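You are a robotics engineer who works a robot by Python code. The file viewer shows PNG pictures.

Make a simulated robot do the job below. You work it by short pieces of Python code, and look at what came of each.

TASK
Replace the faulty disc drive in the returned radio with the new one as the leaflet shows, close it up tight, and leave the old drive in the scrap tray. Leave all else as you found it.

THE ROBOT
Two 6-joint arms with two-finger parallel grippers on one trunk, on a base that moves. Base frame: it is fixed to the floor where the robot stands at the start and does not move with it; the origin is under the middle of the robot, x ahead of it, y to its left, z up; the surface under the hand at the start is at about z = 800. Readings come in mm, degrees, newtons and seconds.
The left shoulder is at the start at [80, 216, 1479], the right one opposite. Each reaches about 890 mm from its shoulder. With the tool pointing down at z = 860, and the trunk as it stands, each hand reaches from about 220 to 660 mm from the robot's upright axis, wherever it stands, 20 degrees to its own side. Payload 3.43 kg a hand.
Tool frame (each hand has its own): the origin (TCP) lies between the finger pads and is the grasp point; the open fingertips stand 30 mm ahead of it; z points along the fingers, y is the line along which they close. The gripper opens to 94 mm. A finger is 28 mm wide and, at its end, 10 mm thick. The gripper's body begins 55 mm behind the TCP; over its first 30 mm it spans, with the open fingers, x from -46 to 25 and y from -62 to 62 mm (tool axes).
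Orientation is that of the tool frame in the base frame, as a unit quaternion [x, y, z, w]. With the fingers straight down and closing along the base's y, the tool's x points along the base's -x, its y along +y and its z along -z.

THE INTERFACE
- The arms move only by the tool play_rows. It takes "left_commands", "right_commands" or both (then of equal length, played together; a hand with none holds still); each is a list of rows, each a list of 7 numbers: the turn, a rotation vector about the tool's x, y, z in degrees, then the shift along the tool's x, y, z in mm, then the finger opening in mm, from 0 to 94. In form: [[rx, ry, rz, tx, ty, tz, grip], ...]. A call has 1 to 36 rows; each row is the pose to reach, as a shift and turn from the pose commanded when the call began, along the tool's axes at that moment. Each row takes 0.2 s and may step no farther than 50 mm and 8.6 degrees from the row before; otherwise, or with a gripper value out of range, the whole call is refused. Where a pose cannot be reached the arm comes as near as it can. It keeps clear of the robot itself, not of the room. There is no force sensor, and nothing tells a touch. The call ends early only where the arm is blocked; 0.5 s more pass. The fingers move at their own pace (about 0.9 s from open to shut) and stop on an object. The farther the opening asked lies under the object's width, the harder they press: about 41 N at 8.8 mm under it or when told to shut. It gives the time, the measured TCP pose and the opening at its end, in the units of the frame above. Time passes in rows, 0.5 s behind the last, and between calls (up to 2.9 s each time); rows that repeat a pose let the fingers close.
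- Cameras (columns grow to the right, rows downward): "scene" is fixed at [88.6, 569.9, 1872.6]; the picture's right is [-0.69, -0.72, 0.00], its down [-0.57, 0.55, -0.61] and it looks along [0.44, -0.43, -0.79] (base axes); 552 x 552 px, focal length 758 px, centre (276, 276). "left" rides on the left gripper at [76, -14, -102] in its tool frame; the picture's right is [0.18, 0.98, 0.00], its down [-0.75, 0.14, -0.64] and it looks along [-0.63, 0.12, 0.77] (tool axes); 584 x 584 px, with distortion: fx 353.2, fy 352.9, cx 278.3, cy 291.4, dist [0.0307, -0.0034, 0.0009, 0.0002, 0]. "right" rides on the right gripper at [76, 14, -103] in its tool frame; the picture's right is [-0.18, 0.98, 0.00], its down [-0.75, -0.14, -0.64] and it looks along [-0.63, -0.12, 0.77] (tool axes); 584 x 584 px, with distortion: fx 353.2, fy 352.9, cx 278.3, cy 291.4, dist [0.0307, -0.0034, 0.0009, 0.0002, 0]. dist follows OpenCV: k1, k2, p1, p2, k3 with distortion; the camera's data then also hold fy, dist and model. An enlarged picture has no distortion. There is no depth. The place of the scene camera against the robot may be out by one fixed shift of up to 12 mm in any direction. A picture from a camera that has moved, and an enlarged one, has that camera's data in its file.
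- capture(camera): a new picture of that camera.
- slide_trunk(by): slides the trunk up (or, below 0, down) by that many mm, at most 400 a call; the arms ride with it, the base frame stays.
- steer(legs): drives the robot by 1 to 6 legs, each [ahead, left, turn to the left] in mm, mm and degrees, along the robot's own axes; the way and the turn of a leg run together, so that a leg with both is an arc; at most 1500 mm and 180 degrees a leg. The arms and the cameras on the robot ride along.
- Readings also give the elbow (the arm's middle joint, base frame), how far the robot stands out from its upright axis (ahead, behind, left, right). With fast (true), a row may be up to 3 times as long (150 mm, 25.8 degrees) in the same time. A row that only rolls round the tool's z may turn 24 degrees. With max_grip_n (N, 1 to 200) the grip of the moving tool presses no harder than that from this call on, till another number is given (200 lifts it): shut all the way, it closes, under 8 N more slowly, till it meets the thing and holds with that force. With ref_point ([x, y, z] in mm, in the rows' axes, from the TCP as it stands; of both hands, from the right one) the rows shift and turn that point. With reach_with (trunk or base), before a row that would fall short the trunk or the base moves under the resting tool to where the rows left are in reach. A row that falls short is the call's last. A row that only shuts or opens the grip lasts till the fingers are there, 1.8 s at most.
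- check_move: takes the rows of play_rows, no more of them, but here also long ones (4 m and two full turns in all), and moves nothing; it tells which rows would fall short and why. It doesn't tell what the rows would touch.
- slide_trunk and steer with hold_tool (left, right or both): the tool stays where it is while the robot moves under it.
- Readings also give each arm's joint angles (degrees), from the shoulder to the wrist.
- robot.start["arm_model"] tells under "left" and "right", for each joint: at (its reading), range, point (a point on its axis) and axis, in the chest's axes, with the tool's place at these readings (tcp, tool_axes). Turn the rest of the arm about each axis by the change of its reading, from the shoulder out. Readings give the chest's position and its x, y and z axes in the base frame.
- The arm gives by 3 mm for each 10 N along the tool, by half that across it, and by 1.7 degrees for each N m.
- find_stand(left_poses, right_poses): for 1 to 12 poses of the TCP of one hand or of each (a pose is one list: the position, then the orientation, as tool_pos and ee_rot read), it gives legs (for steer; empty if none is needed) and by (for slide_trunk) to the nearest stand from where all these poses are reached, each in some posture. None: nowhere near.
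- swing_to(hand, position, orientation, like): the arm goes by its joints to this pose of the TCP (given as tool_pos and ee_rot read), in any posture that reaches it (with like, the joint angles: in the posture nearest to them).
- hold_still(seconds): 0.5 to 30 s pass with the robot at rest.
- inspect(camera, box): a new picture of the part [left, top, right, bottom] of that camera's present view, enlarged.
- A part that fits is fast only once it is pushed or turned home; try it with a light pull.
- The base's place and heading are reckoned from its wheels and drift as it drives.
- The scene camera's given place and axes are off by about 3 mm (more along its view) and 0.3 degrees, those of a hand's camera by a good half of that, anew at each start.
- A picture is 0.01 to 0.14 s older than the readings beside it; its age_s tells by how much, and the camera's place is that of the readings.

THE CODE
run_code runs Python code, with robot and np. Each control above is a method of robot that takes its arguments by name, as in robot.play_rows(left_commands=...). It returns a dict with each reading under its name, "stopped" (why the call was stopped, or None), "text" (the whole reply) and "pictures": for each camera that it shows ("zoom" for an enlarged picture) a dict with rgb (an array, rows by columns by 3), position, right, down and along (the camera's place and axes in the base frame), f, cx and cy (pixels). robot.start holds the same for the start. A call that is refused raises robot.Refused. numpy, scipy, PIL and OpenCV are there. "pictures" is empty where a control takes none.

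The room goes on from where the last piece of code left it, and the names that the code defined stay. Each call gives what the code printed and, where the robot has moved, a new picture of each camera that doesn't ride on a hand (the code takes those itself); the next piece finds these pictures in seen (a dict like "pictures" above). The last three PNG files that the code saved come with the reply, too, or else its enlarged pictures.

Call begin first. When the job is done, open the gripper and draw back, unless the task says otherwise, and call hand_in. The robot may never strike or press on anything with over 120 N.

Request:
begin()

```text
The code runs in /workdir/runs/start0.
time_s: 0.0
left_tool_pos: [535.3, 348.7, 1010.8]
left_ee_rot: [0.0, 1.0, 0.0, 0.0]
left_opening: 94.0
left_joint angles: [16.4, 20.2, 0.0, 88.1, 0.0, -108.3, -16.4]
left_elbow: [230.7, 259.5, 1148.3]
right_tool_pos: [504.1, -127.0, 1034.1]
right_ee_rot: [0.0, 1.0, 0.0, 0.001]
right_opening: 94.0
right_joint angles: [-11.9, 14.9, 0.0, 100.4, 0.0, -115.2, 11.8]
right_elbow: [208.1, -190.4, 1136.9]
trunk travel left (down, up): [-810.0, 30.0]
robot x, y, heading: [4.5, 2.7, 0.2]
stands out: [581.0, 332.0, 412.0, 304.0]
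chest position: [-0.0, -0.5, 1478.5]
chest axes: [[1.0, 0.0, -0.0002], [0.0, 1.0, 0.0], [0.0002, 0.0, 1.0]]
at 0 s; pictures: scene
```

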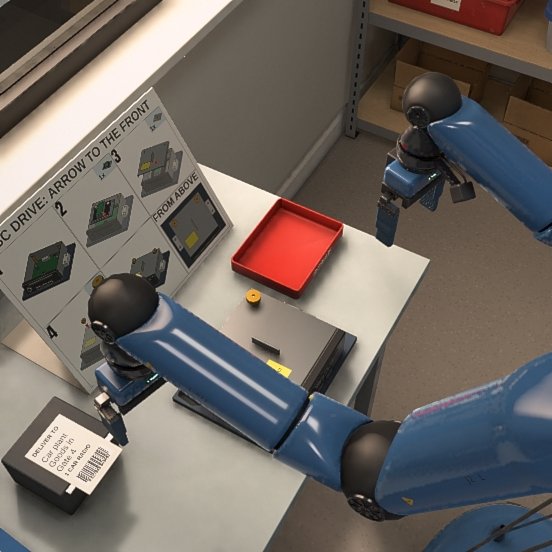

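```python
from PIL import Image
import json
def save(p,name): Image.fromarray(np.asarray(p['rgb']).astype(np.uint8)).save(name)
print({k:v for k,v in robot.start.items() if k not in('pictures','text')})
for c in ['left','right']:
    r=robot.capture(camera=c); p=r['pictures'][c]; save(p,c+'.png'); print({k:v for k,v in p.items() if k!='rgb'})
r=robot.inspect(camera='scene',box=[0,80,280,400]); save(r['pictures']['zoom'],'z.png')
print(r['text'])
```

```text
{'stopped': None, 'time_s': 0.0, 'left_tool_pos': [535.3, 348.7, 1010.8], 'left_ee_rot': [0.0, 1.0, 0.0, 0.0], 'left_opening': 94.0, 'left_joint angles': [16.4, 20.2, 0.0, 88.1, 0.0, -108.3, -16.4], 'left_elbow': [230.7, 259.5, 1148.3], 'right_tool_pos': [504.1, -127.0, 1034.1], 'right_ee_rot': [0.0, 1.0, 0.0, 0.001], 'right_opening': 94.0, 'right_joint angles': [-11.9, 14.9, 0.0, 100.4, 0.0, -115.2, 11.8], 'right_elbow': [208.1, -190.4, 1136.9], 'trunk travel left (down, up)': [-810.0, 30.0], 'robot x, y, heading': [4.5, 2.7, 0.2], 'stands out': [581.0, 332.0, 412.0, 304.0], 'chest position': [-0.0, -0.5, 1478.5], 'chest axes': [[1.0, 0.0, -0.0002], [0.0, 1.0, 0.0], [0.0002, 0.0, 1.0]], 'arm_model': {'left': {'at': [16.44, 20.19, 0.0, 88.07, 0.0, -108.27, -16.44], 'range': [[-107.0, 107.0], [-66.0, 124.0], [0.0, 0.0], [2.0, 147.0], [-164.0, 164.0], [-115.0, 115.0], [-172.0, 172.0]], 'point': [[79.6, 215.6, 102.1], [79.6, 215.6, 0.2], [115.7, 226.2, -101.8], [233.0, 260.8, -327.1], [336.7, 291.4, -330.4], [533.4, 349.5, -262.7], [533.4, 349.5, -332.7]], 'axis': [[-0.0002, 0.0, 1.0], [0.2831, -0.9591, 0.0], [0.0, 0.0, 0.0], [0.2831, -0.9591, 0.0], [-0.9107, -0.2688, -0.3137], [0.2831, -0.9591, 0.0], [-0.0002, -0.0001, 1.0]], 'slides': [False, False, False, False, False, False, False], 'tcp': [533.4, 349.5, -467.7], 'tool_axes':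 [[-1.0, 0.0, -0.0002], [0.0, 1.0, 0.0001], [0.0002, 0.0001, -1.0]]}, 'right': {'at': [-11.85, 14.86, 0.0, 100.39, 0.0, -115.16, 11.85], 'range': [[-107.0, 107.0], [-66.0, 124.0], [0.0, 0.0], [2.0, 147.0], [-164.0, 164.0], [-115.0, 115.0], [-172.0, 172.0]], 'point': [[79.6, -215.7, 102.1], [79.6, -215.7, 0.2], [107.0, -210.0, -104.9], [205.7, -189.2, -340.6], [311.1, -167.1, -330.7], [502.2, -127.0, -238.5], [502.3, -127.0, -308.5]], 'axis': [[0.0002, 0.0, -1.0], [0.2054, -0.9787, 0.0], [0.0, 0.0, 0.0], [0.2054, -0.9787, 0.0], [0.8851, 0.1858, 0.4267], [0.2054, -0.9787, 0.0], [0.0016, 0.0003, -1.0]], 'slides': [False, False, False, False, False, False, False], 'tcp': [502.6, -126.9, -443.5], 'tool_axes': [[-1.0, -0.0001, -0.0016], [-0.0001, 1.0, 0.0003], [0.0016, 0.0003, -1.0]]}}}
{'position': array([ 457.4,  334.1, 1111. ]), 'right': array([-1.841e-01,  9.829e-01, -4.000e-04]), 'down': array([0.7537, 0.1414, 0.6418]), 'along': array([ 0.6309,  0.1179, -0.7669]), 'f': 353.2, 'cx': 278.3, 'cy': 291.4, 'fy': 352.9, 'dist': array([ 0.0307, -0.0034,  0.0009,  0.0002,  0.    ]), 'model': 'radial', 'age_s': 0.032}
{'position': array([ 426.1, -113.9, 1136.7]), 'right': array([1.849e-01, 9.827e-01, 6.000e-04]), 'down': array([ 0.7523, -0.142 ,  0.6434]), 'along': array([ 0.6324, -0.1185, -0.7655]), 'f': 353.2, 'cx': 278.3, 'cy': 291.4, 'fy': 352.9, 'dist': array([ 0.0307, -0.0034,  0.0009,  0.0002,  0.    ]), 'model': 'radial', 'age_s': 0.056}
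1.73 times; it has an f, cx and cy of its own
at 0 s; pictures: left.png, right.png, z.png
```

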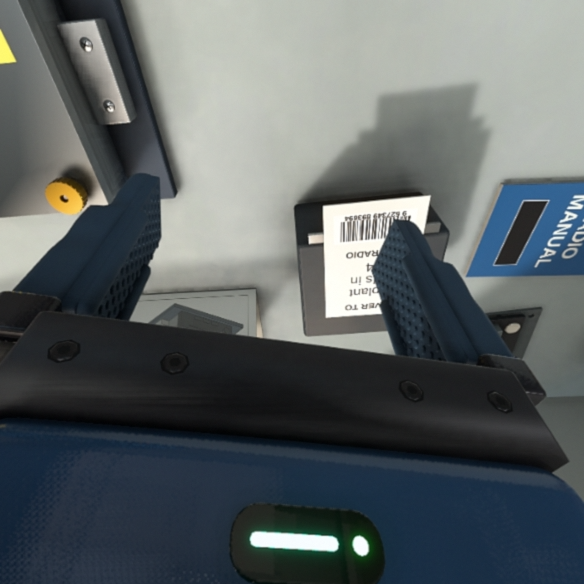

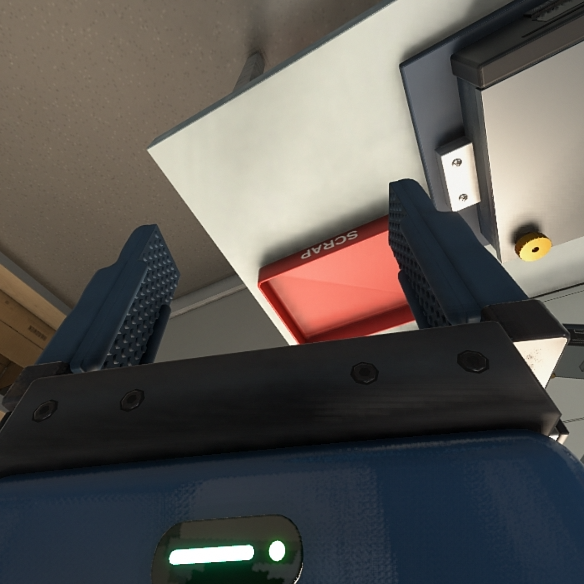

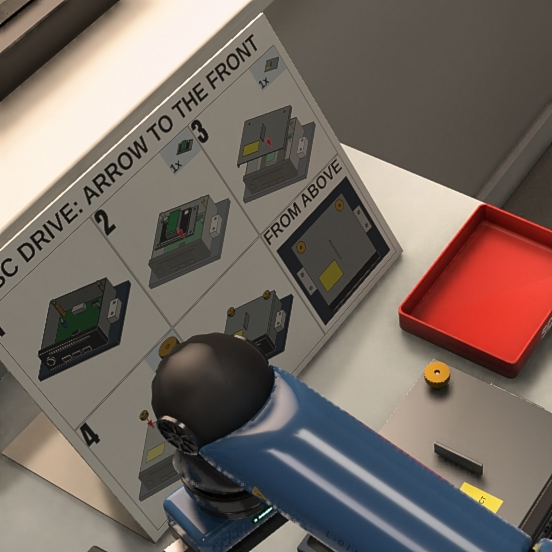

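```python
from scipy.spatial.transform import Rotation as R
import cv2
np.set_printoptions(precision=2,suppress=True)
S={'last':robot.start}
CMD={}
def upd(r):
    if 'left_tool_pos' in r: S['last']=r
    return r
def meas(h):
    r=S['last']; return np.array(r[h+'_tool_pos'],float), R.from_quat(r[h+'_ee_rot'])
for h in ('left','right'):
    p,q=meas(h); CMD[h]=[p,q,94.0]
def rel(h,p,q,g):
    p0,q0,_=CMD[h]
    return list((q0.inv()*q).as_rotvec(degrees=True))+list(q0.inv().apply(np.array(p,float)-p0))+[float(g)]
def path(h,p=None,q=None,g=None,step=30,astep=7,start=None):
    p0,q0,g0=start if start is not None else CMD[h]
    p=p0 if p is None else np.array(p,float); q=q0 if q is None else q; g=g0 if g is None else g
    rv=(q0.inv()*q).as_rotvec()
    n=max(1,int(np.ceil(np.linalg.norm(p-p0)/step)),int(np.ceil(np.degrees(np.linalg.norm(rv))/astep)))
    return [(p0+(p-p0)*i/n, q0*R.from_rotvec(rv*i/n), g) for i in range(1,n+1)]
def play(h,poses,verbose=True,**kw):
    r=None
    for i in range(0,len(poses),36):
        ch=poses[i:i+36]
        rows=[rel(h,*x) for x in ch]
        r=upd(robot.play_rows(**{h+'_commands':rows},**kw))
        CMD[h]=[np.array(ch[-1][0],float),ch[-1][1],ch[-1][2]]
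        if r['stopped']:
            print('STOPPED',r['stopped']); print(r['text'])
            p,q=meas(h); CMD[h][0]=p; CMD[h][1]=q
            break
    p,q=meas(h)
    if verbose: print(h,'at',p,'err',p-CMD[h][0],'rot err',(q*CMD[h][1].inv()).as_rotvec(degrees=True),'open',r[h+'_opening'],'t',r['time_s'])
    return r
def move(h,p=None,q=None,g=None,step=30,astep=7,**kw):
    return play(h,path(h,p,q,g,step,astep),**kw)
def down(yaw=0):
    return R.from_euler('z',yaw,degrees=True)*R.from_quat([0,1,0,0])
def cap(c,name=None):
    r=robot.capture(camera=c); p=r['pictures'][c]
    if name: save(p,name)
    return p
def zoom(c,box,name=None):
    r=robot.inspect(camera=c,box=[int(b) for b in box]); p=r['pictures']['zoom']
    if name: save(p,name)
    return p
def ray(p,u,v):
    fy=p.get('fy',p['f'])
    if p.get('dist') is not None:
        K=np.array([[p['f'],0,p['cx']],[0,fy,p['cy']],[0,0,1]])
        x,y=cv2.undistortPoints(np.array([[[u,v]]],float),K,np.array(p['dist'],float))[0,0]
    else: x,y=(u-p['cx'])/p['f'],(v-p['cy'])/fy
    d=np.array(p['right'])*x+np.array(p['down'])*y+np.array(p['along'])
    return np.array(p['position'],float),d/np.linalg.norm(d)
def onz(p,u,v,z):
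    o,d=ray(p,u,v); return o+d*(z-o[2])/d[2]
def proj(p,X):
    X=np.array(X,float)-p['position']
    x,y,z=X@p['right'],X@p['down'],X@p['along']
    x/=z;y/=z
    if p.get('dist') is not None:
        k1,k2,p1,p2,k3=p['dist']; r2=x*x+y*y; s=1+k1*r2+k2*r2*r2
        x,y=x*s+2*p1*x*y+p2*(r2+2*x*x), y*s+p1*(r2+2*y*y)+2*p2*x*y
    return np.array([p['cx']+p['f']*x,p['cy']+p.get('fy',p['f'])*y])
def tri(*obs):
    A=np.zeros((3,3));b=np.zeros(3);rs=[]
    for p,u,v in obs:
        o,d=ray(p,u,v); M=np.eye(3)-np.outer(d,d); A+=M;b+=M@o; rs.append((o,M))
    X=np.linalg.solve(A,b)
    return X,np.array([np.linalg.norm(M@(X-o)) for o,M in rs])
print(robot.check_move(left_commands=[rel('left',[400,600,1100],down(0),94)])['text'])
r=move('left',[400,600,1100])
print(r['text'])
```

```text
left hand would fall short: row 1 (row 1: joint 5 at its end (1 is at the shoulder); short by 163.0 mm and 0.0 degrees; no clear posture reaches the last pose from here; it does with the base -100.0 mm ahead and 0.0 to the left; it does with the tool turned by [15.0, 0.0, 0.0] degrees about the base axes; with reach_with the robot looks for a place from which the rows are in reach)
left at [ 470.   468.2 1049.7] err [  70.  -131.8  -50.3] rot err [0. 0. 0.] open 94.0 t 1.6
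time_s: 1.6
left_tool_pos: [470.0, 468.2, 1049.7]
left_ee_rot: [0.0, 1.0, 0.0, 0.0]
left_opening: 94.0
left_joint angles: [33.0, 20.5, 0.0, 94.8, 0.0, -115.3, -33.0]
left_elbow: [219.5, 302.7, 1153.3]
left hand out of reach, approached as far as the arm can: row 5 (row 5: joint 5 at its end (1 is at the shoulder); short by 9.0 mm and 0.0 degrees)
right_tool_pos: [504.5, -127.3, 1033.7]
right_ee_rot: [0.0, 1.0, 0.0, 0.0]
right_opening: 94.0
right_joint angles: [-11.9, 14.9, 0.0, 100.3, 0.0, -115.1, 11.8]
right_elbow: [208.1, -190.4, 1136.9]
left joints allow a turn about the tool's z of: [140.0, -200.0]
trunk travel left (down, up): [-810.0, 30.0]
robot x, y, heading: [4.5, 2.7, 0.2]
stands out: [550.0, 332.0, 530.0, 304.0]
chest position: [0.2, -1.0, 1478.5]
chest axes: [[1.0, 0.0, -0.0004], [0.0, 1.0, 0.0003], [0.0004, -0.0003, 1.0]]
at 2 s; pictures: scene
```

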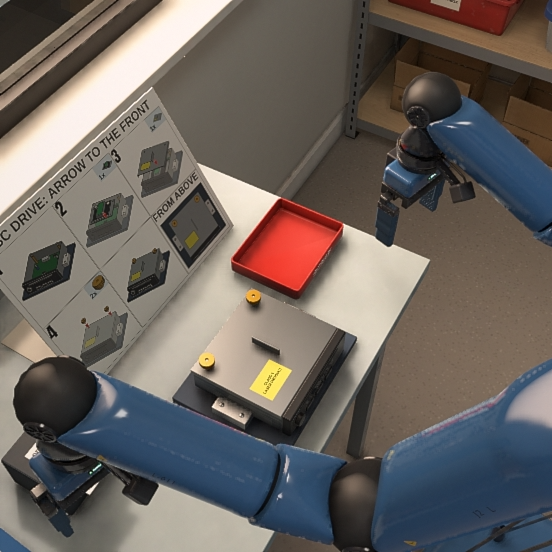

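```python
p,q=meas('left'); CMD['left'][0]=p
def play(h,poses,verbose=True,**kw):
    r=None
    for i in range(0,len(poses),36):
        ch=poses[i:i+36]
        rows=[rel(h,*x) for x in ch]
        r=upd(robot.play_rows(**{h+'_commands':rows},**kw))
        CMD[h]=[np.array(ch[-1][0],float),ch[-1][1],ch[-1][2]]
        if r['stopped'] or 'out of reach' in r['text']:
            print('STOPPED',r['stopped']); print(r['text'])
            p,q=meas(h); CMD[h][0]=p; CMD[h][1]=q
            raise RuntimeError('stopped')
    p,q=meas(h)
    if verbose: print(h,'at',p,'err',p-CMD[h][0],'rot err',(q*CMD[h][1].inv()).as_rotvec(degrees=True),'open',r[h+'_opening'],'t',r['time_s'])
    return r
a=zoom('scene',[0,210,100,310],'a.png')
a=zoom('scene',[65,150,165,250],'b.png')
a=zoom('scene',[110,105,210,205],'c.png')
```

```text
at 2 s; pictures: a.png, b.png, c.png
```

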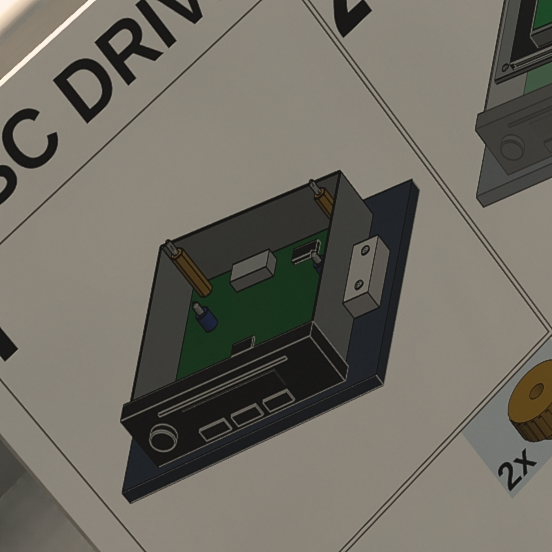

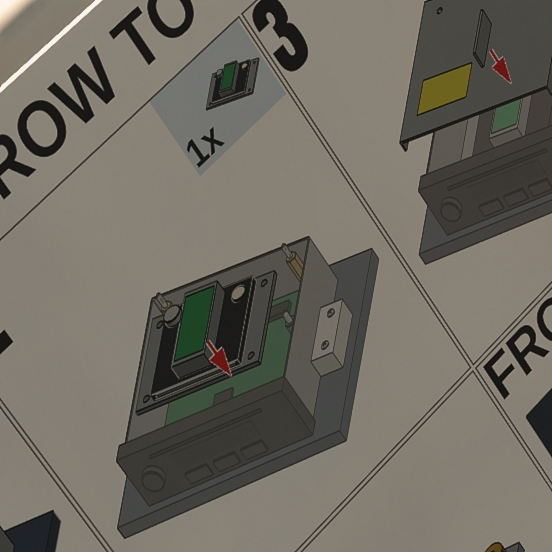

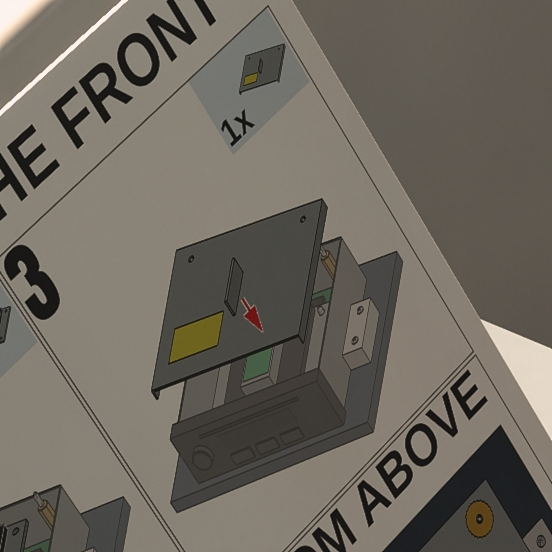

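```python
a=zoom('scene',[55,265,155,365],'a.png')
a=zoom('scene',[115,170,245,300],'b.png')
a=zoom('scene',[165,265,365,465],'c.png')
```

```text
at 2 s; pictures: a.png, b.png, c.png
```

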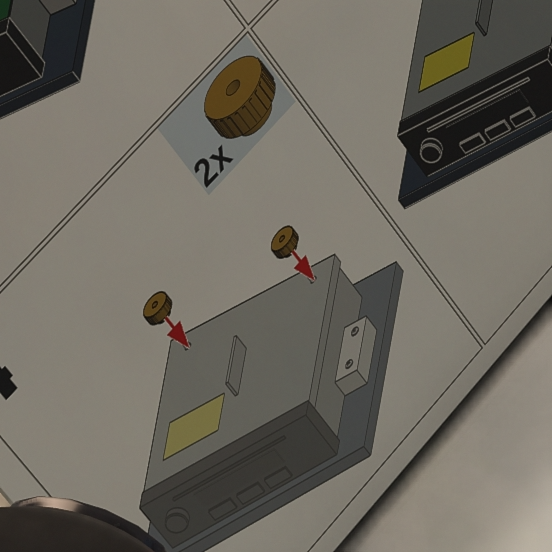

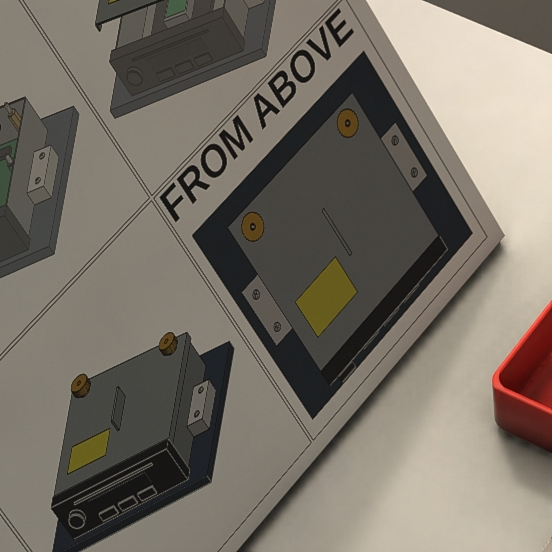

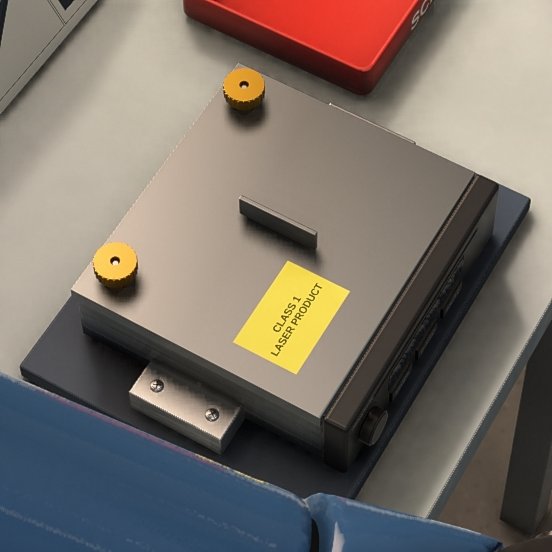

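```python
pl=cap('left','a.png')
ps=cap('scene')
for n,(u,v) in dict(tr=(429,260),tray=(283,199),nutR=(253,295),nutL=(207,358)).items(): print(n,onz(ps,u,v,800),onz(ps,u,v,880))
```

```text
tr [ 519.35 -232.76  800.  ] [ 487.22 -172.89  880.  ]
tray [ 812.73 -148.14  800.  ] [758.72 -94.58 880.  ]
nutR [683.85  51.3  800.  ] [639.45  89.98 880.  ]
nutL [642.1  193.82 800.  ] [600.82 221.87 880.  ]
at 2 s; pictures: a.png
```

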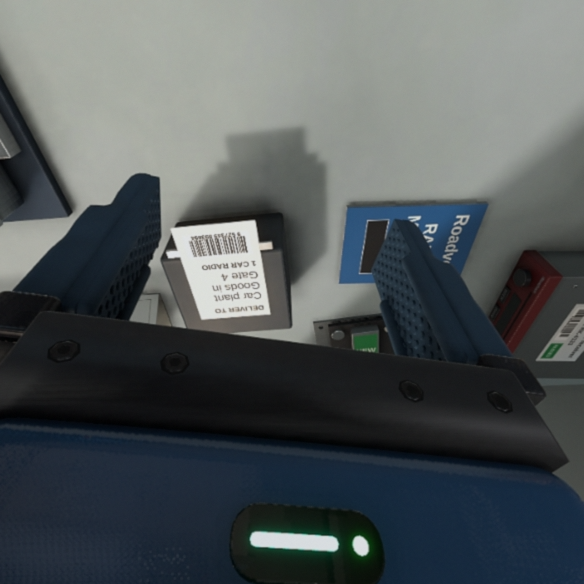

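```python
for n,(u,v) in dict(drive=(350,335),man=(415,240),box=(230,270),red=(550,300)).items(): print(n,onz(pl,u,v,800))
q=R.from_euler('y',-25,degrees=True)*down(0)
print(q.apply([0,0,1]))
r=move('left',[560,480,1120],q)
pl2=cap('left','a.png')
```

```text
drive [743.7 623.6 800. ]
man [577.19 647.17 800.  ]
box [659.3 441.9 800. ]
red [630.95 856.57 800.  ]
[ 0.42  0.   -0.91]
left at [ 561.3  479.3 1120.3] err [ 1.3 -0.7  0.3] rot err [ 0.34 -0.18  0.07] open 94.0 t 2.9
at 3 s; pictures: scene, a.png
```

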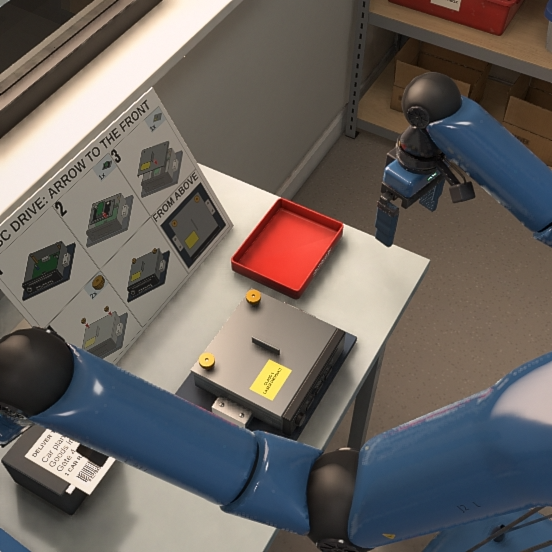

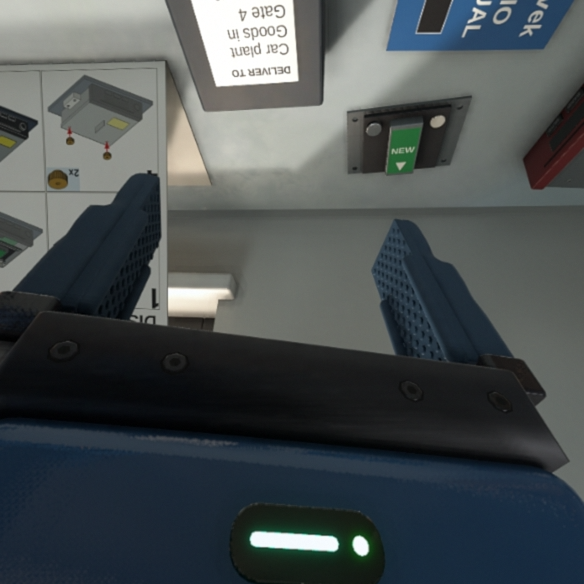

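```python
zd=zoom('left',[330,60,490,220],'a.png')
for n,(u,v) in dict(c1=(347,111),c2=(471,97),c3=(451,164),c4=(348,173)).items(): print(n,onz(pl2,u,v,805))
for n,(u,v) in dict(wall1=(170,211),wall2=(580,206)).items(): print(n,onz(pl2,u,v,800))
print(S['last']['text'])
```

```text
c1 [721.76 565.33 805.  ]
c2 [677.18 690.44 805.  ]
c3 [767.8  726.84 805.  ]
c4 [815.01 600.28 805.  ]
wall1 [981.06 333.04 800.  ]
wall2 [805.18 958.67 800.  ]
time_s: 2.9
left_tool_pos: [561.3, 479.3, 1120.3]
left_ee_rot: [0.0, 0.976, 0.003, 0.218]
left_opening: 94.0
left_joint angles: [33.7, 25.0, 0.0, 97.8, 13.7, -101.0, -28.5]
left_elbow: [236.8, 319.0, 1166.2]
right_tool_pos: [504.5, -127.0, 1033.7]
right_ee_rot: [0.0, 1.0, 0.0, 0.0]
right_opening: 94.0
right_joint angles: [-11.9, 14.9, 0.0, 100.3, 0.0, -115.1, 11.8]
right_elbow: [208.1, -190.4, 1136.9]
left joints allow a turn about the tool's z of: [140.0, -200.0]
trunk travel left (down, up): [-810.0, 30.0]
robot x, y, heading: [4.5, 2.7, 0.2]
stands out: [587.0, 332.0, 541.0, 304.0]
chest position: [0.2, -0.5, 1478.5]
chest axes: [[1.0, 0.0, -0.0004], [0.0, 1.0, 0.0], [0.0004, 0.0, 1.0]]
at 3 s; pictures: a.png
```

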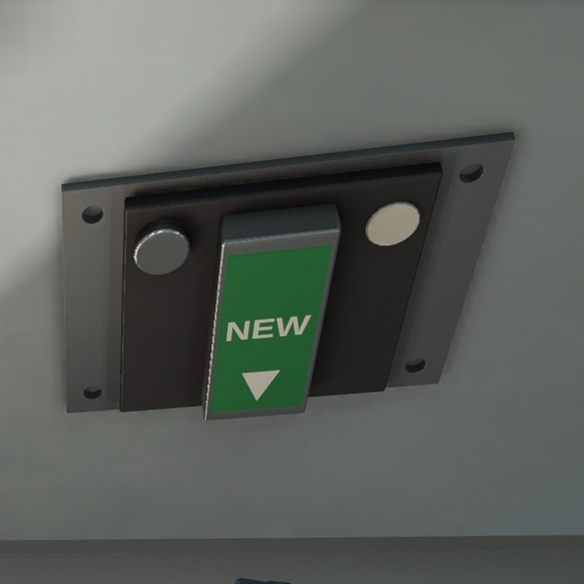

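```python
for n,(u,v) in dict(e1=(429,260),e2=(263,550),e3=(350,397)).items(): print(n,onz(ps,u,v,800))
print('leg',onz(ps,354,455,0))
q=R.from_euler('y',25,degrees=True)*down(0)
print(robot.check_move(left_commands=[rel('left',[420,420,1000],q,94)])['text'])
q=R.from_euler('z',16,degrees=True)*down(0)
r=move('left',[430,400,1020],q)
pl3=cap('left','a.png')
zz=zoom('scene',[330,380,552,552],'b.png')
```

```text
e1 [ 519.35 -232.76  800.  ]
e2 [350.29 342.51 800.  ]
e3 [429.02  77.46 800.  ]
leg [ 558.72 -170.28    0.  ]
left hand would fall short: row 1 (row 1: joint 5 at its end (1 is at the shoulder); short by 104.0 mm and 27.0 degrees; no clear posture reaches the last pose from here; it does with the base 212.0 mm ahead and -212.0 to the left; it does with the tool turned by [27.0, 0.0, -13.0] degrees about the base axes; with reach_with the robot looks for a place from which the rows are in reach)
left at [ 432.4  399.8 1021.6] err [ 2.4 -0.2  1.6] rot err [ 0.16 -0.32 -0.13] open 94.0 t 4.9
at 5 s; pictures: scene, a.png, b.png
```

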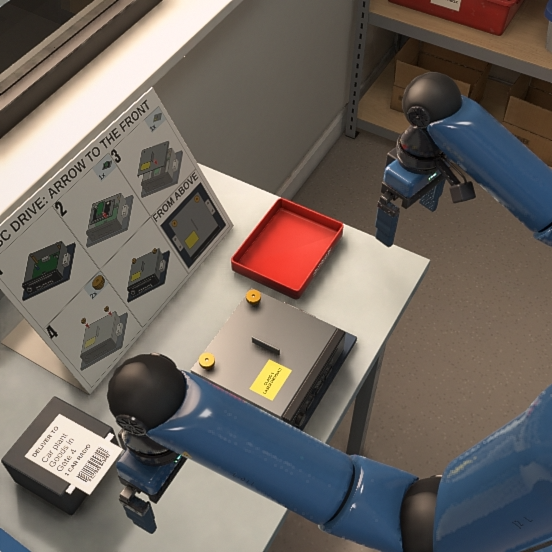

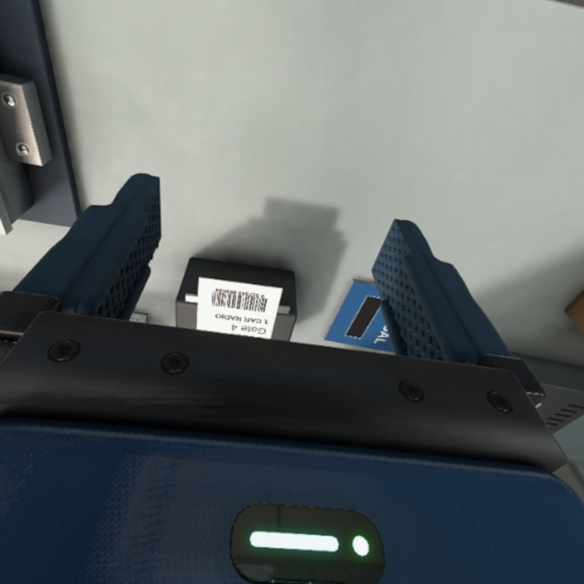

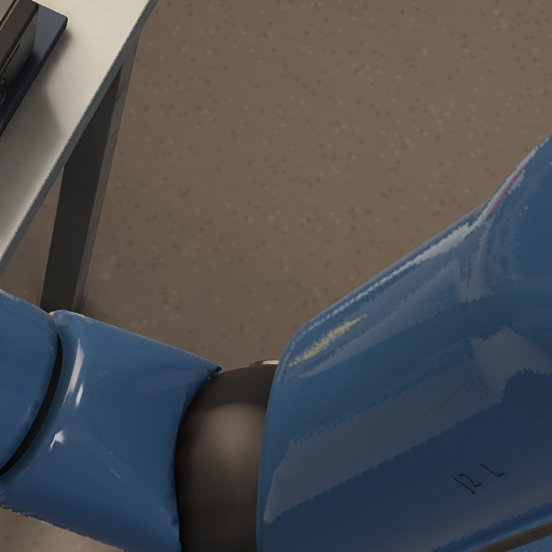

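```python
q=R.from_euler('z',75,degrees=True)*down(0)
print(robot.check_move(left_commands=[rel('left',[330,560,1000],q,94),rel('left',[150,640,1000],q,94)])['text'])
r=move('left',[330,560,1000],q)
r=move('left',[150,640,1000],q)
pl4=cap('left','a.png')
print(r['text'])
```

```text
every row is in reach
left at [ 330.5  560.5 1002.2] err [0.5 0.5 2.2] rot err [-0.09 -0.07  0.21] open 94.0 t 7.4
left at [ 148.2  641.6 1001.7] err [-1.8  1.6  1.7] rot err [-0.09 -0.07  0.21] open 94.0 t 9.4
time_s: 9.4
left_tool_pos: [148.2, 641.6, 1001.7]
left_ee_rot: [-0.61, 0.792, -0.001, 0.0]
left_opening: 94.0
left_joint angles: [80.8, 13.4, 0.0, 96.3, 0.2, -109.8, -5.7]
left_elbow: [98.3, 334.3, 1133.3]
right_tool_pos: [504.3, -127.1, 1033.8]
right_ee_rot: [0.0, 1.0, 0.0, 0.001]
right_opening: 94.0
right_joint angles: [-11.9, 14.9, 0.0, 100.3, 0.0, -115.1, 11.8]
right_elbow: [208.1, -190.4, 1136.9]
left joints allow a turn about the tool's z of: [160.0, -170.0]
trunk travel left (down, up): [-810.0, 30.0]
robot x, y, heading: [4.5, 2.7, 0.2]
stands out: [550.0, 332.0, 690.0, 304.0]
chest position: [-0.1, -0.6, 1478.5]
chest axes: [[1.0, 0.0, -0.0002], [0.0, 1.0, 0.0], [0.0002, 0.0, 1.0]]
at 9 s; pictures: scene, a.png
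```

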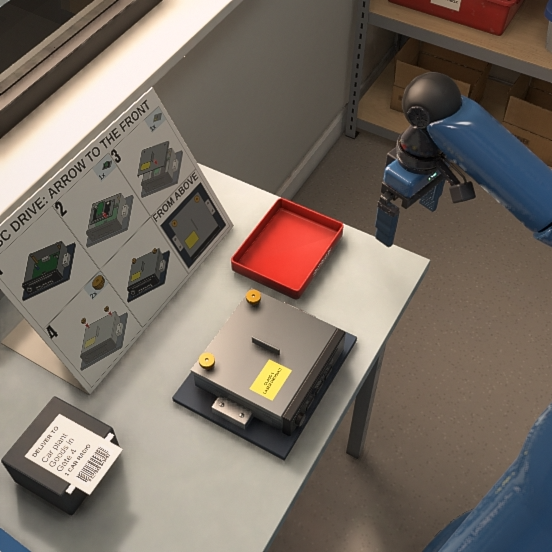

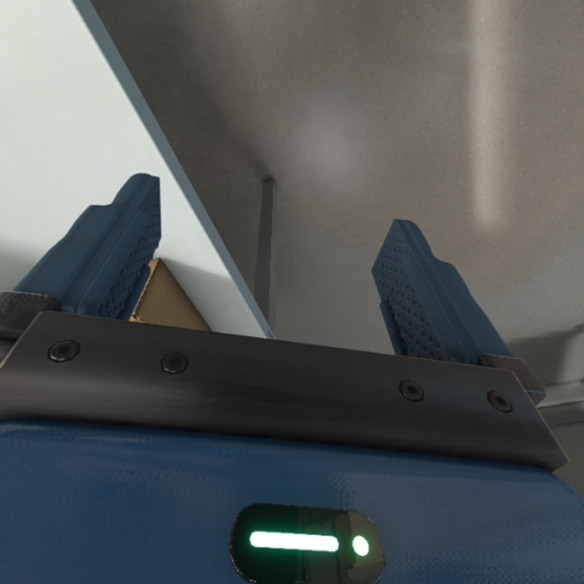

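```python
ps0=cap('scene')
z_ref=zoom('scene',[165,270,365,470],'a.png')
z_nR=zoom('scene',[223,266,283,326],'b.png')
z_nL=zoom('scene',[177,330,237,390],'c.png')
print(onz(pl4,268,180,0))
```

```text
[ 213.78 1011.61    0.  ]
at 9 s; pictures: a.png, b.png, c.png
```

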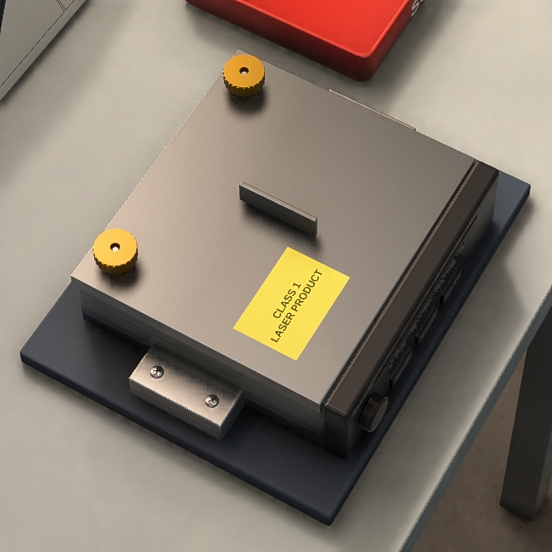

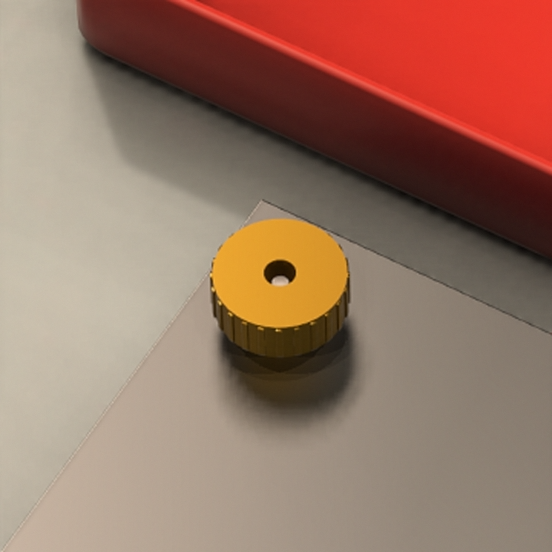

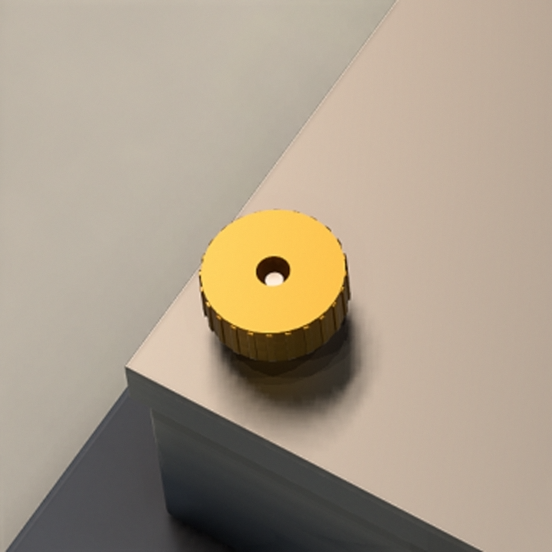

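```python
q=down(-70)
print(robot.check_move(right_commands=[rel('right',[420,-480,1010],down(-35),94),rel('right',[170,-640,1010],q,94)])['text'])
r=move('right',[420,-480,1010],down(-35),step=40)
r=move('right',[170,-640,1010],q,step=40)
print(r['text'])
TH=16.4
def T2B(x,y,z=0):
    c,s=np.cos(np.radians(TH)),np.sin(np.radians(TH)); return np.array([c*x-s*y,s*x+c*y,z])
def B2T(p):
    c,s=np.cos(np.radians(TH)),np.sin(np.radians(TH)); return np.array([c*p[0]+s*p[1],-s*p[0]+c*p[1],p[2]])
print(robot.find_stand(left_poses=[[745,645,830]+list(down(16).as_quat()),[745,645,950]+list(down(16).as_quat())])['text'])
```

```text
every row is in reach
right at [ 419.3 -479.2 1010. ] err [-0.7  0.8  0. ] rot err [ 0.03  0.11 -0.28] open 94.0 t 12.0
right at [ 165.8 -640.1 1010.6] err [-4.2 -0.1  0.6] rot err [-0.   -0.   -0.05] open 94.0 t 14.1
time_s: 14.1
left_tool_pos: [148.7, 641.4, 1002.0]
left_ee_rot: [-0.61, 0.792, -0.001, 0.0]
left_opening: 94.0
left_joint angles: [80.8, 13.4, 0.0, 96.4, 0.1, -109.9, -5.6]
left_elbow: [98.3, 334.3, 1133.3]
right_tool_pos: [165.8, -640.1, 1010.6]
right_ee_rot: [0.574, 0.819, 0.0, 0.0]
right_opening: 94.0
right_joint angles: [78.5, 14.1, 0.0, 97.0, 0.2, -111.1, -8.5]
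right_elbow: [105.7, -337.7, 1136.5]
right joints allow a turn about the tool's z of: [180.0, -160.0]
trunk travel left (down, up): [-810.0, 30.0]
robot x, y, heading: [4.5, 2.7, 0.2]
stands out: [305.0, 332.0, 690.0, 689.0]
chest position: [-0.0, -0.5, 1478.5]
chest axes: [[1.0, 0.0, -0.0003], [0.0, 1.0, -0.0001], [0.0003, 0.0001, 1.0]]
legs: [[225.0, 225.0, 0.0]]
by: -100.0
at 14 s; pictures: scene
```

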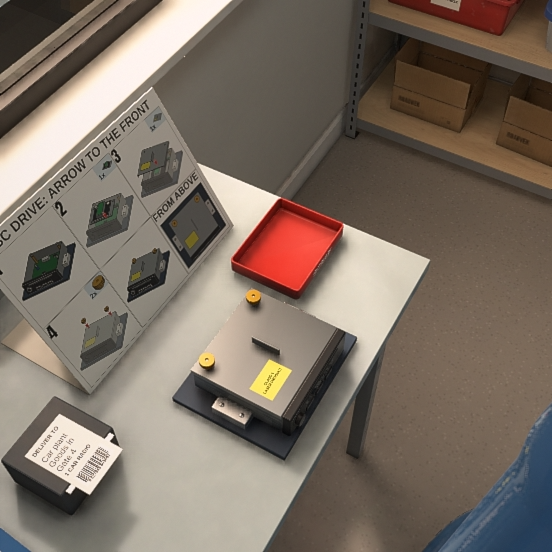

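```python
for n,(u,v) in dict(leafBL=(88,395),leafBR=(233,226),boxbot=(75,513),boxbot2=(122,450)).items(): print(n,B2T(onz(ps0,u,v,800)))
print('card',B2T(onz(pl4,160,258,800)),B2T(onz(pl4,210,330,800)))
r=move('left',[330,560,1020],down(45),step=40)
r=move('left',[430,420,1030],down(20),step=40)
tgt=T2B(120,250)
print(tgt)
r=upd(robot.steer(legs=[[float(tgt[0]-4.5),float(tgt[1]-2.7),0]]))
print(r['text'])
def sync(h):
    p,q=meas(h); CMD[h][0]=p; CMD[h][1]=q
sync('left');sync('right')
pl5=cap('left','a.png')
```

```text
leafBL [798.38 156.4  800.  ]
leafBR [ 785.62 -264.07  800.  ]
boxbot [694.68 317.93 800.  ]
boxbot2 [694.5  205.74 800.  ]
card [485.6  650.49 800.  ] [487.43 763.8  800.  ]
left at [ 329.4  560.1 1023.9] err [-0.6  0.1  3.9] rot err [ 0.09 -0.21 -0.18] open 94.0 t 16.1
STOPPED None
time_s: 17.6
left_tool_pos: [426.6, 429.4, 1030.0]
left_ee_rot: [-0.189, 0.982, 0.0, 0.004]
left_opening: 94.0
left_joint angles: [31.9, 10.6, 0.0, 105.2, 0.1, -115.4, -10.1]
left_elbow: [169.4, 267.5, 1128.5]
left hand out of reach, approached as far as the arm can: row 5 (row 5: joint 5 at its end (1 is at the shoulder); short by 12.0 mm and 2.0 degrees)
right_tool_pos: [166.1, -639.8, 1010.6]
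right_ee_rot: [0.573, 0.82, 0.0, 0.0]
right_opening: 94.0
right_joint angles: [78.4, 14.0, 0.0, 97.2, 0.1, -111.2, -8.5]
right_elbow: [105.7, -337.7, 1136.5]
left joints allow a turn about the tool's z of: [160.0, -180.0]
trunk travel left (down, up): [-810.0, 30.0]
robot x, y, heading: [4.5, 2.7, 0.2]
stands out: [478.0, 332.0, 493.0, 689.0]
chest position: [1.5, -0.6, 1478.8]
chest axes: [[1.0, 0.0001, -0.0003], [-0.0001, 1.0, 0.0003], [0.0003, -0.0003, 1.0]]
Traceback (most recent call last):
  File "code12", line 5, in <module>
    r=move('left',[430,420,1030],down(20),step=40)
  File "code2", line 38, in move
    return play(h,path(h,p,q,g,step,astep),**kw)
  File "code3", line 13, in play
    raise RuntimeError('stopped')
RuntimeError: stopped
at 18 s; pictures: scene
```

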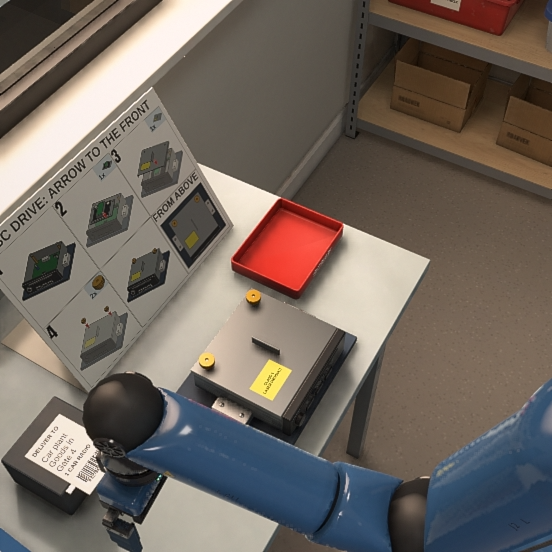

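```python
def sync(h):
    p,q=meas(h); CMD[h][0]=p; CMD[h][1]=q
tgt=T2B(120,250)
print(tgt)
r=upd(robot.steer(legs=[[float(tgt[0]-4.5),float(tgt[1]-2.7),0]]))
r=upd(robot.steer(legs=[[0,0,-10]]))
print(r['text'])
sync('left');sync('right')
pl5=cap('left','a.png')
```

```text
[ 44.53 273.71   0.  ]
time_s: 21.4
left_tool_pos: [527.7, 634.6, 1027.6]
left_ee_rot: [-0.107, 0.994, 0.0, 0.002]
left_opening: 94.0
left_joint angles: [31.9, 10.6, 0.0, 105.1, 0.0, -115.4, -10.2]
left_elbow: [248.9, 516.8, 1124.2]
right_tool_pos: [97.1, -378.8, 1012.5]
right_ee_rot: [0.638, 0.77, -0.001, 0.001]
right_opening: 94.0
right_joint angles: [78.5, 14.0, 0.0, 97.2, 0.1, -111.2, -8.5]
right_elbow: [85.3, -71.3, 1137.2]
trunk travel left (down, up): [-810.0, 30.0]
robot x, y, heading: [36.9, 279.6, -9.4]
stands out: [479.0, 346.0, 495.0, 687.0]
chest position: [37.1, 280.3, 1478.8]
chest axes: [[0.9864, -0.1641, -0.0004], [0.1641, 0.9864, -0.0014], [0.0006, 0.0014, 1.0]]
at 21 s; pictures: scene, a.png
```

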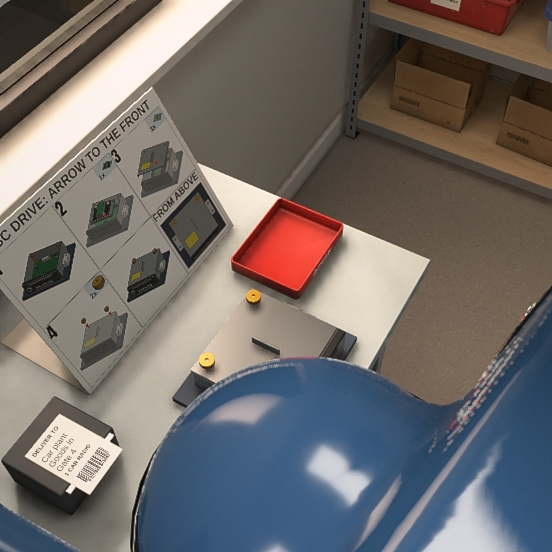

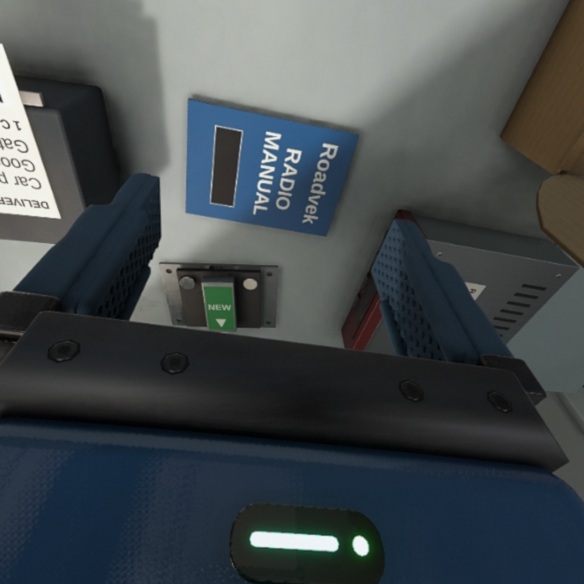

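```python
print(robot.check_move(left_commands=[rel('left',[735,645,1030],down(20),94)])['text'])
r=move('left',[735,645,1030],down(20))
pa=cap('left','a.png')
r=upd(robot.slide_trunk(by=-90)); sync('left'); sync('right'); print(r['text'])
pb=cap('left','b.png')
```

```text
every row is in reach
left at [ 734.7  643.9 1031.3] err [-0.3 -1.1  1.3] rot err [ 0.25 -0.07 -0.19] open 94.0 t 23.4
time_s: 25.0
left_tool_pos: [734.8, 644.1, 942.5]
left_ee_rot: [-0.172, 0.985, 0.001, 0.002]
left_opening: 94.0
left_joint angles: [25.2, 46.0, 0.0, 47.8, -0.1, -93.6, 4.0]
left_elbow: [426.7, 555.7, 1163.9]
right_tool_pos: [96.9, -380.5, 921.3]
right_ee_rot: [0.638, 0.77, 0.0, 0.0]
right_opening: 94.0
right_joint angles: [78.4, 14.0, 0.0, 97.3, 0.1, -111.3, -8.4]
right_elbow: [86.3, -72.6, 1042.7]
trunk travel left (down, up): [-720.0, 120.0]
robot x, y, heading: [36.9, 279.3, -9.4]
stands out: [679.0, 346.0, 536.0, 689.0]
chest position: [36.6, 277.6, 1389.1]
chest axes: [[0.9865, -0.1638, -0.0001], [0.1638, 0.9865, 0.0], [0.0, 0.0, 1.0]]
at 25 s; pictures: scene, a.png, b.png
```

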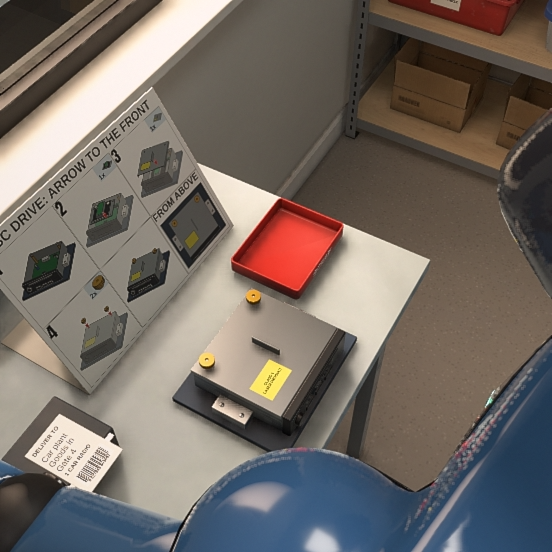

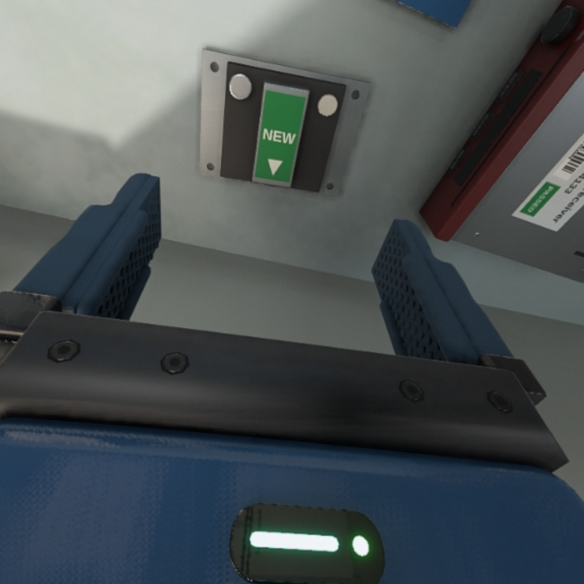

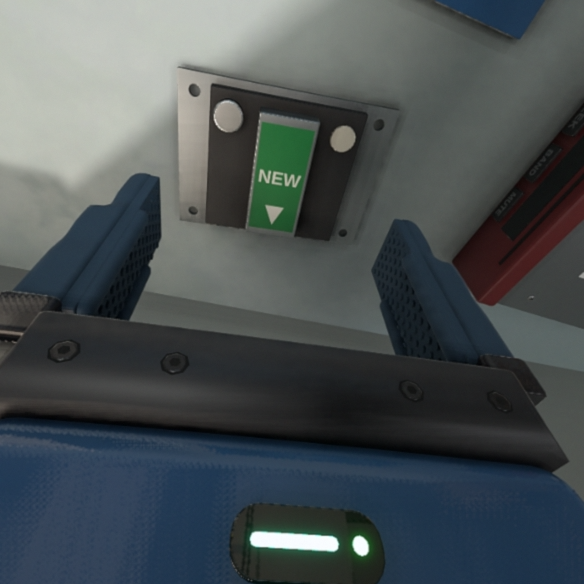

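```python
za=zoom('left',[165,30,415,280],'a.png')
r=move('left',[680,610,942],down(20))
pc=cap('left')
c=proj(pc,[742,648,810]); print(c)
zb=zoom('left',[c[0]-115,c[1]-115,c[0]+115,c[1]+115],'b.png')
```

```text
left at [680.  610.8 941.1] err [ 0.   0.8 -0.9] rot err [-0.13  0.09  0.28] open 94.0 t 26.2
[279.4  246.85]
at 26 s; pictures: scene, a.png, b.png
```

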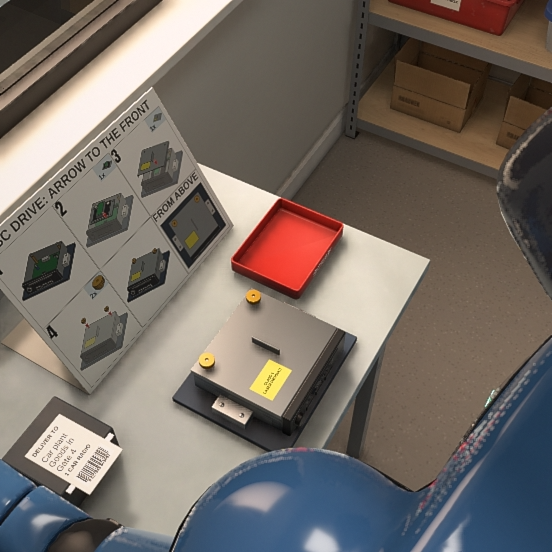

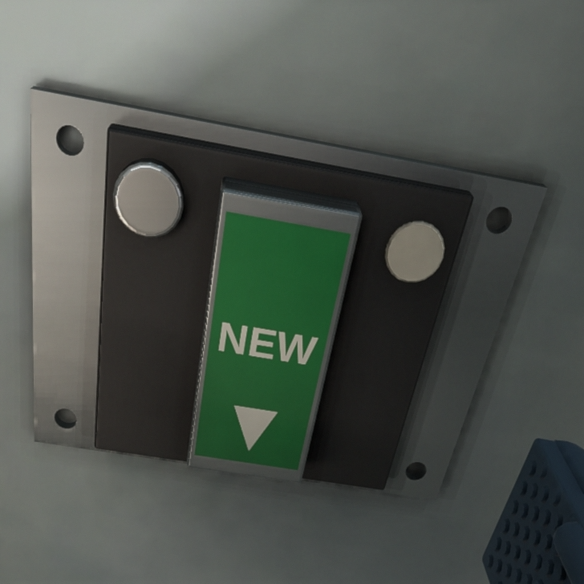

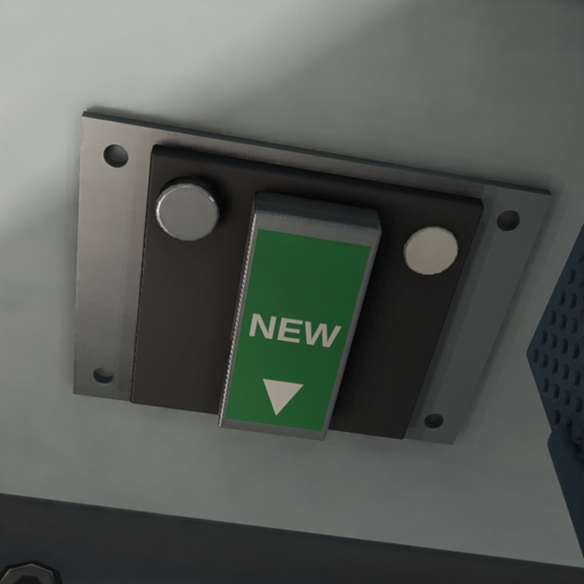

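```python
F=dict(h1=((69.5,140),(115.5,156)),h2=((499,219),(508.5,220)),h3=((416,471),(434,421)),h4=((65.5,418),(103,375)),
 g1=((226,212),(258,229)),g2=((349.5,234),(369.5,247)),g3=((298,469),(322,431)),g4=((198,457),(226,419)),
 tip=((251,451),(278,415)),b1=((109,129),(152,152)),b2=((472,197),(483,205)),b3=((384,489),(404,439)),b4=((96,448),(131,402)),
 p1=((31,90),(82,115)),p2=((546,187),(551,195)),knob=((149,200),(187,212)),disc=((415,252),(430,251)))
P={}
for k,(a,b) in F.items():
    X,e=tri((za,*a),(zb,*b)); P[k]=X; print(k,X,e)
for a,b in [('h1','h2'),('h4','h3'),('h1','h4'),('h2','h3'),('g1','g2'),('g1','g4'),('g2','g3')]:
    d=P[b]-P[a]; print(a,b,np.linalg.norm(d).round(1),np.degrees(np.arctan2(d[1],d[0])).round(1))
print((P['h1']+P['h2']+P['h3']+P['h4'])/4,(P['g1']+P['g2']+P['g3']+P['g4'])/4)
```

```text
h1 [731.39 583.74 804.79] [0.19 0.19]
h2 [690.44 690.97 804.9 ] [0.16 0.16]
h3 [763.83 718.25 806.33] [0.11 0.11]
h4 [804.49 611.6  805.75] [0.27 0.27]
g1 [721.5  624.63 823.89] [0.08 0.08]
g2 [710.26 653.7  824.44] [0.06 0.06]
g3 [772.97 677.46 826.49] [0.01 0.01]
g4 [786.2  649.89 823.78] [0.49 0.49]
tip [775.76 662.74 824.61] [0.08 0.08]
b1 [722.98 591.65 809.2 ] [0.2 0.2]
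b2 [689.62 680.28 807.54] [0.12 0.12]
b3 [772.01 710.51 812.31] [0.17 0.17]
b4 [807.18 623.67 809.65] [0.3 0.3]
p1 [726.67 571.08 801.65] [0.15 0.15]
p2 [678.14 696.78 804.01] [0.17 0.17]
knob [730.94 607.06 815.81] [0.23 0.23]
disc [707.5  674.08 812.62] [0.04 0.04]
h1 h2 114.8 110.9
h4 h3 114.1 110.9
h1 h4 78.2 20.9
h2 h3 78.3 20.4
g1 g2 31.2 111.1
g1 g4 69.5 21.3
g2 g3 67.1 20.8
[747.54 651.14 805.44] [747.73 651.42 824.65]
at 26 s; pictures: none, as the robot has not moved
```

```python
r=move('left',[747.6,651.3,945],down(20.8),g=60)
r=upd(robot.slide_trunk(by=-70)); sync('left'); sync('right'); print(r['left_tool_pos'],r['chest position'])
r=move('left',[747.6,651.3,862],down(20.8),step=10)
pd=cap('left','a.png')
zc=zoom('left',[140,100,440,400],'b.png')
for k in ['g1','g2','h1','h2']: print(k,proj(zc,P[k]))
print(r['text'])
```

```text
left at [747.9 652.  944.7] err [ 0.3  0.7 -0.3] rot err [-0.27  0.18  0.05] open 60.0 t 27.4
[748.3, 651.4, 874.6] [37.0, 279.1, 1321.5]
left at [748.9 651.9 864.1] err [1.3 0.6 2.1] rot err [ 0.15 -0.2   0.05] open 60.0 t 29.7
g1 [224.63  66.52]
g2 [381.22  96.65]
h1 [ 27.99 -29.13]
h2 [559.61  77.81]
time_s: 29.7
left_tool_pos: [748.9, 651.9, 864.1]
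left_ee_rot: [-0.181, 0.984, 0.001, 0.002]
left_opening: 60.0
left_joint angles: [25.5, 51.0, 0.0, 36.3, -0.2, -87.1, 4.7]
left_elbow: [441.3, 563.6, 1120.9]
right_tool_pos: [96.3, -380.0, 850.0]
right_ee_rot: [0.638, 0.77, 0.0, 0.0]
right_opening: 94.0
right_joint angles: [78.4, 14.0, 0.0, 97.2, 0.1, -111.2, -8.4]
right_elbow: [87.6, -71.2, 975.9]
left joints allow a turn about the tool's z of: [170.0, -160.0]
trunk travel left (down, up): [-650.0, 190.0]
robot x, y, heading: [36.9, 279.4, -9.4]
stands out: [691.0, 346.0, 538.0, 689.0]
chest position: [37.5, 278.4, 1317.8]
chest axes: [[0.9865, -0.1637, -0.0003], [0.1637, 0.9865, 0.0], [0.0003, 0.0, 1.0]]
at 30 s; pictures: scene, a.png, b.png
```

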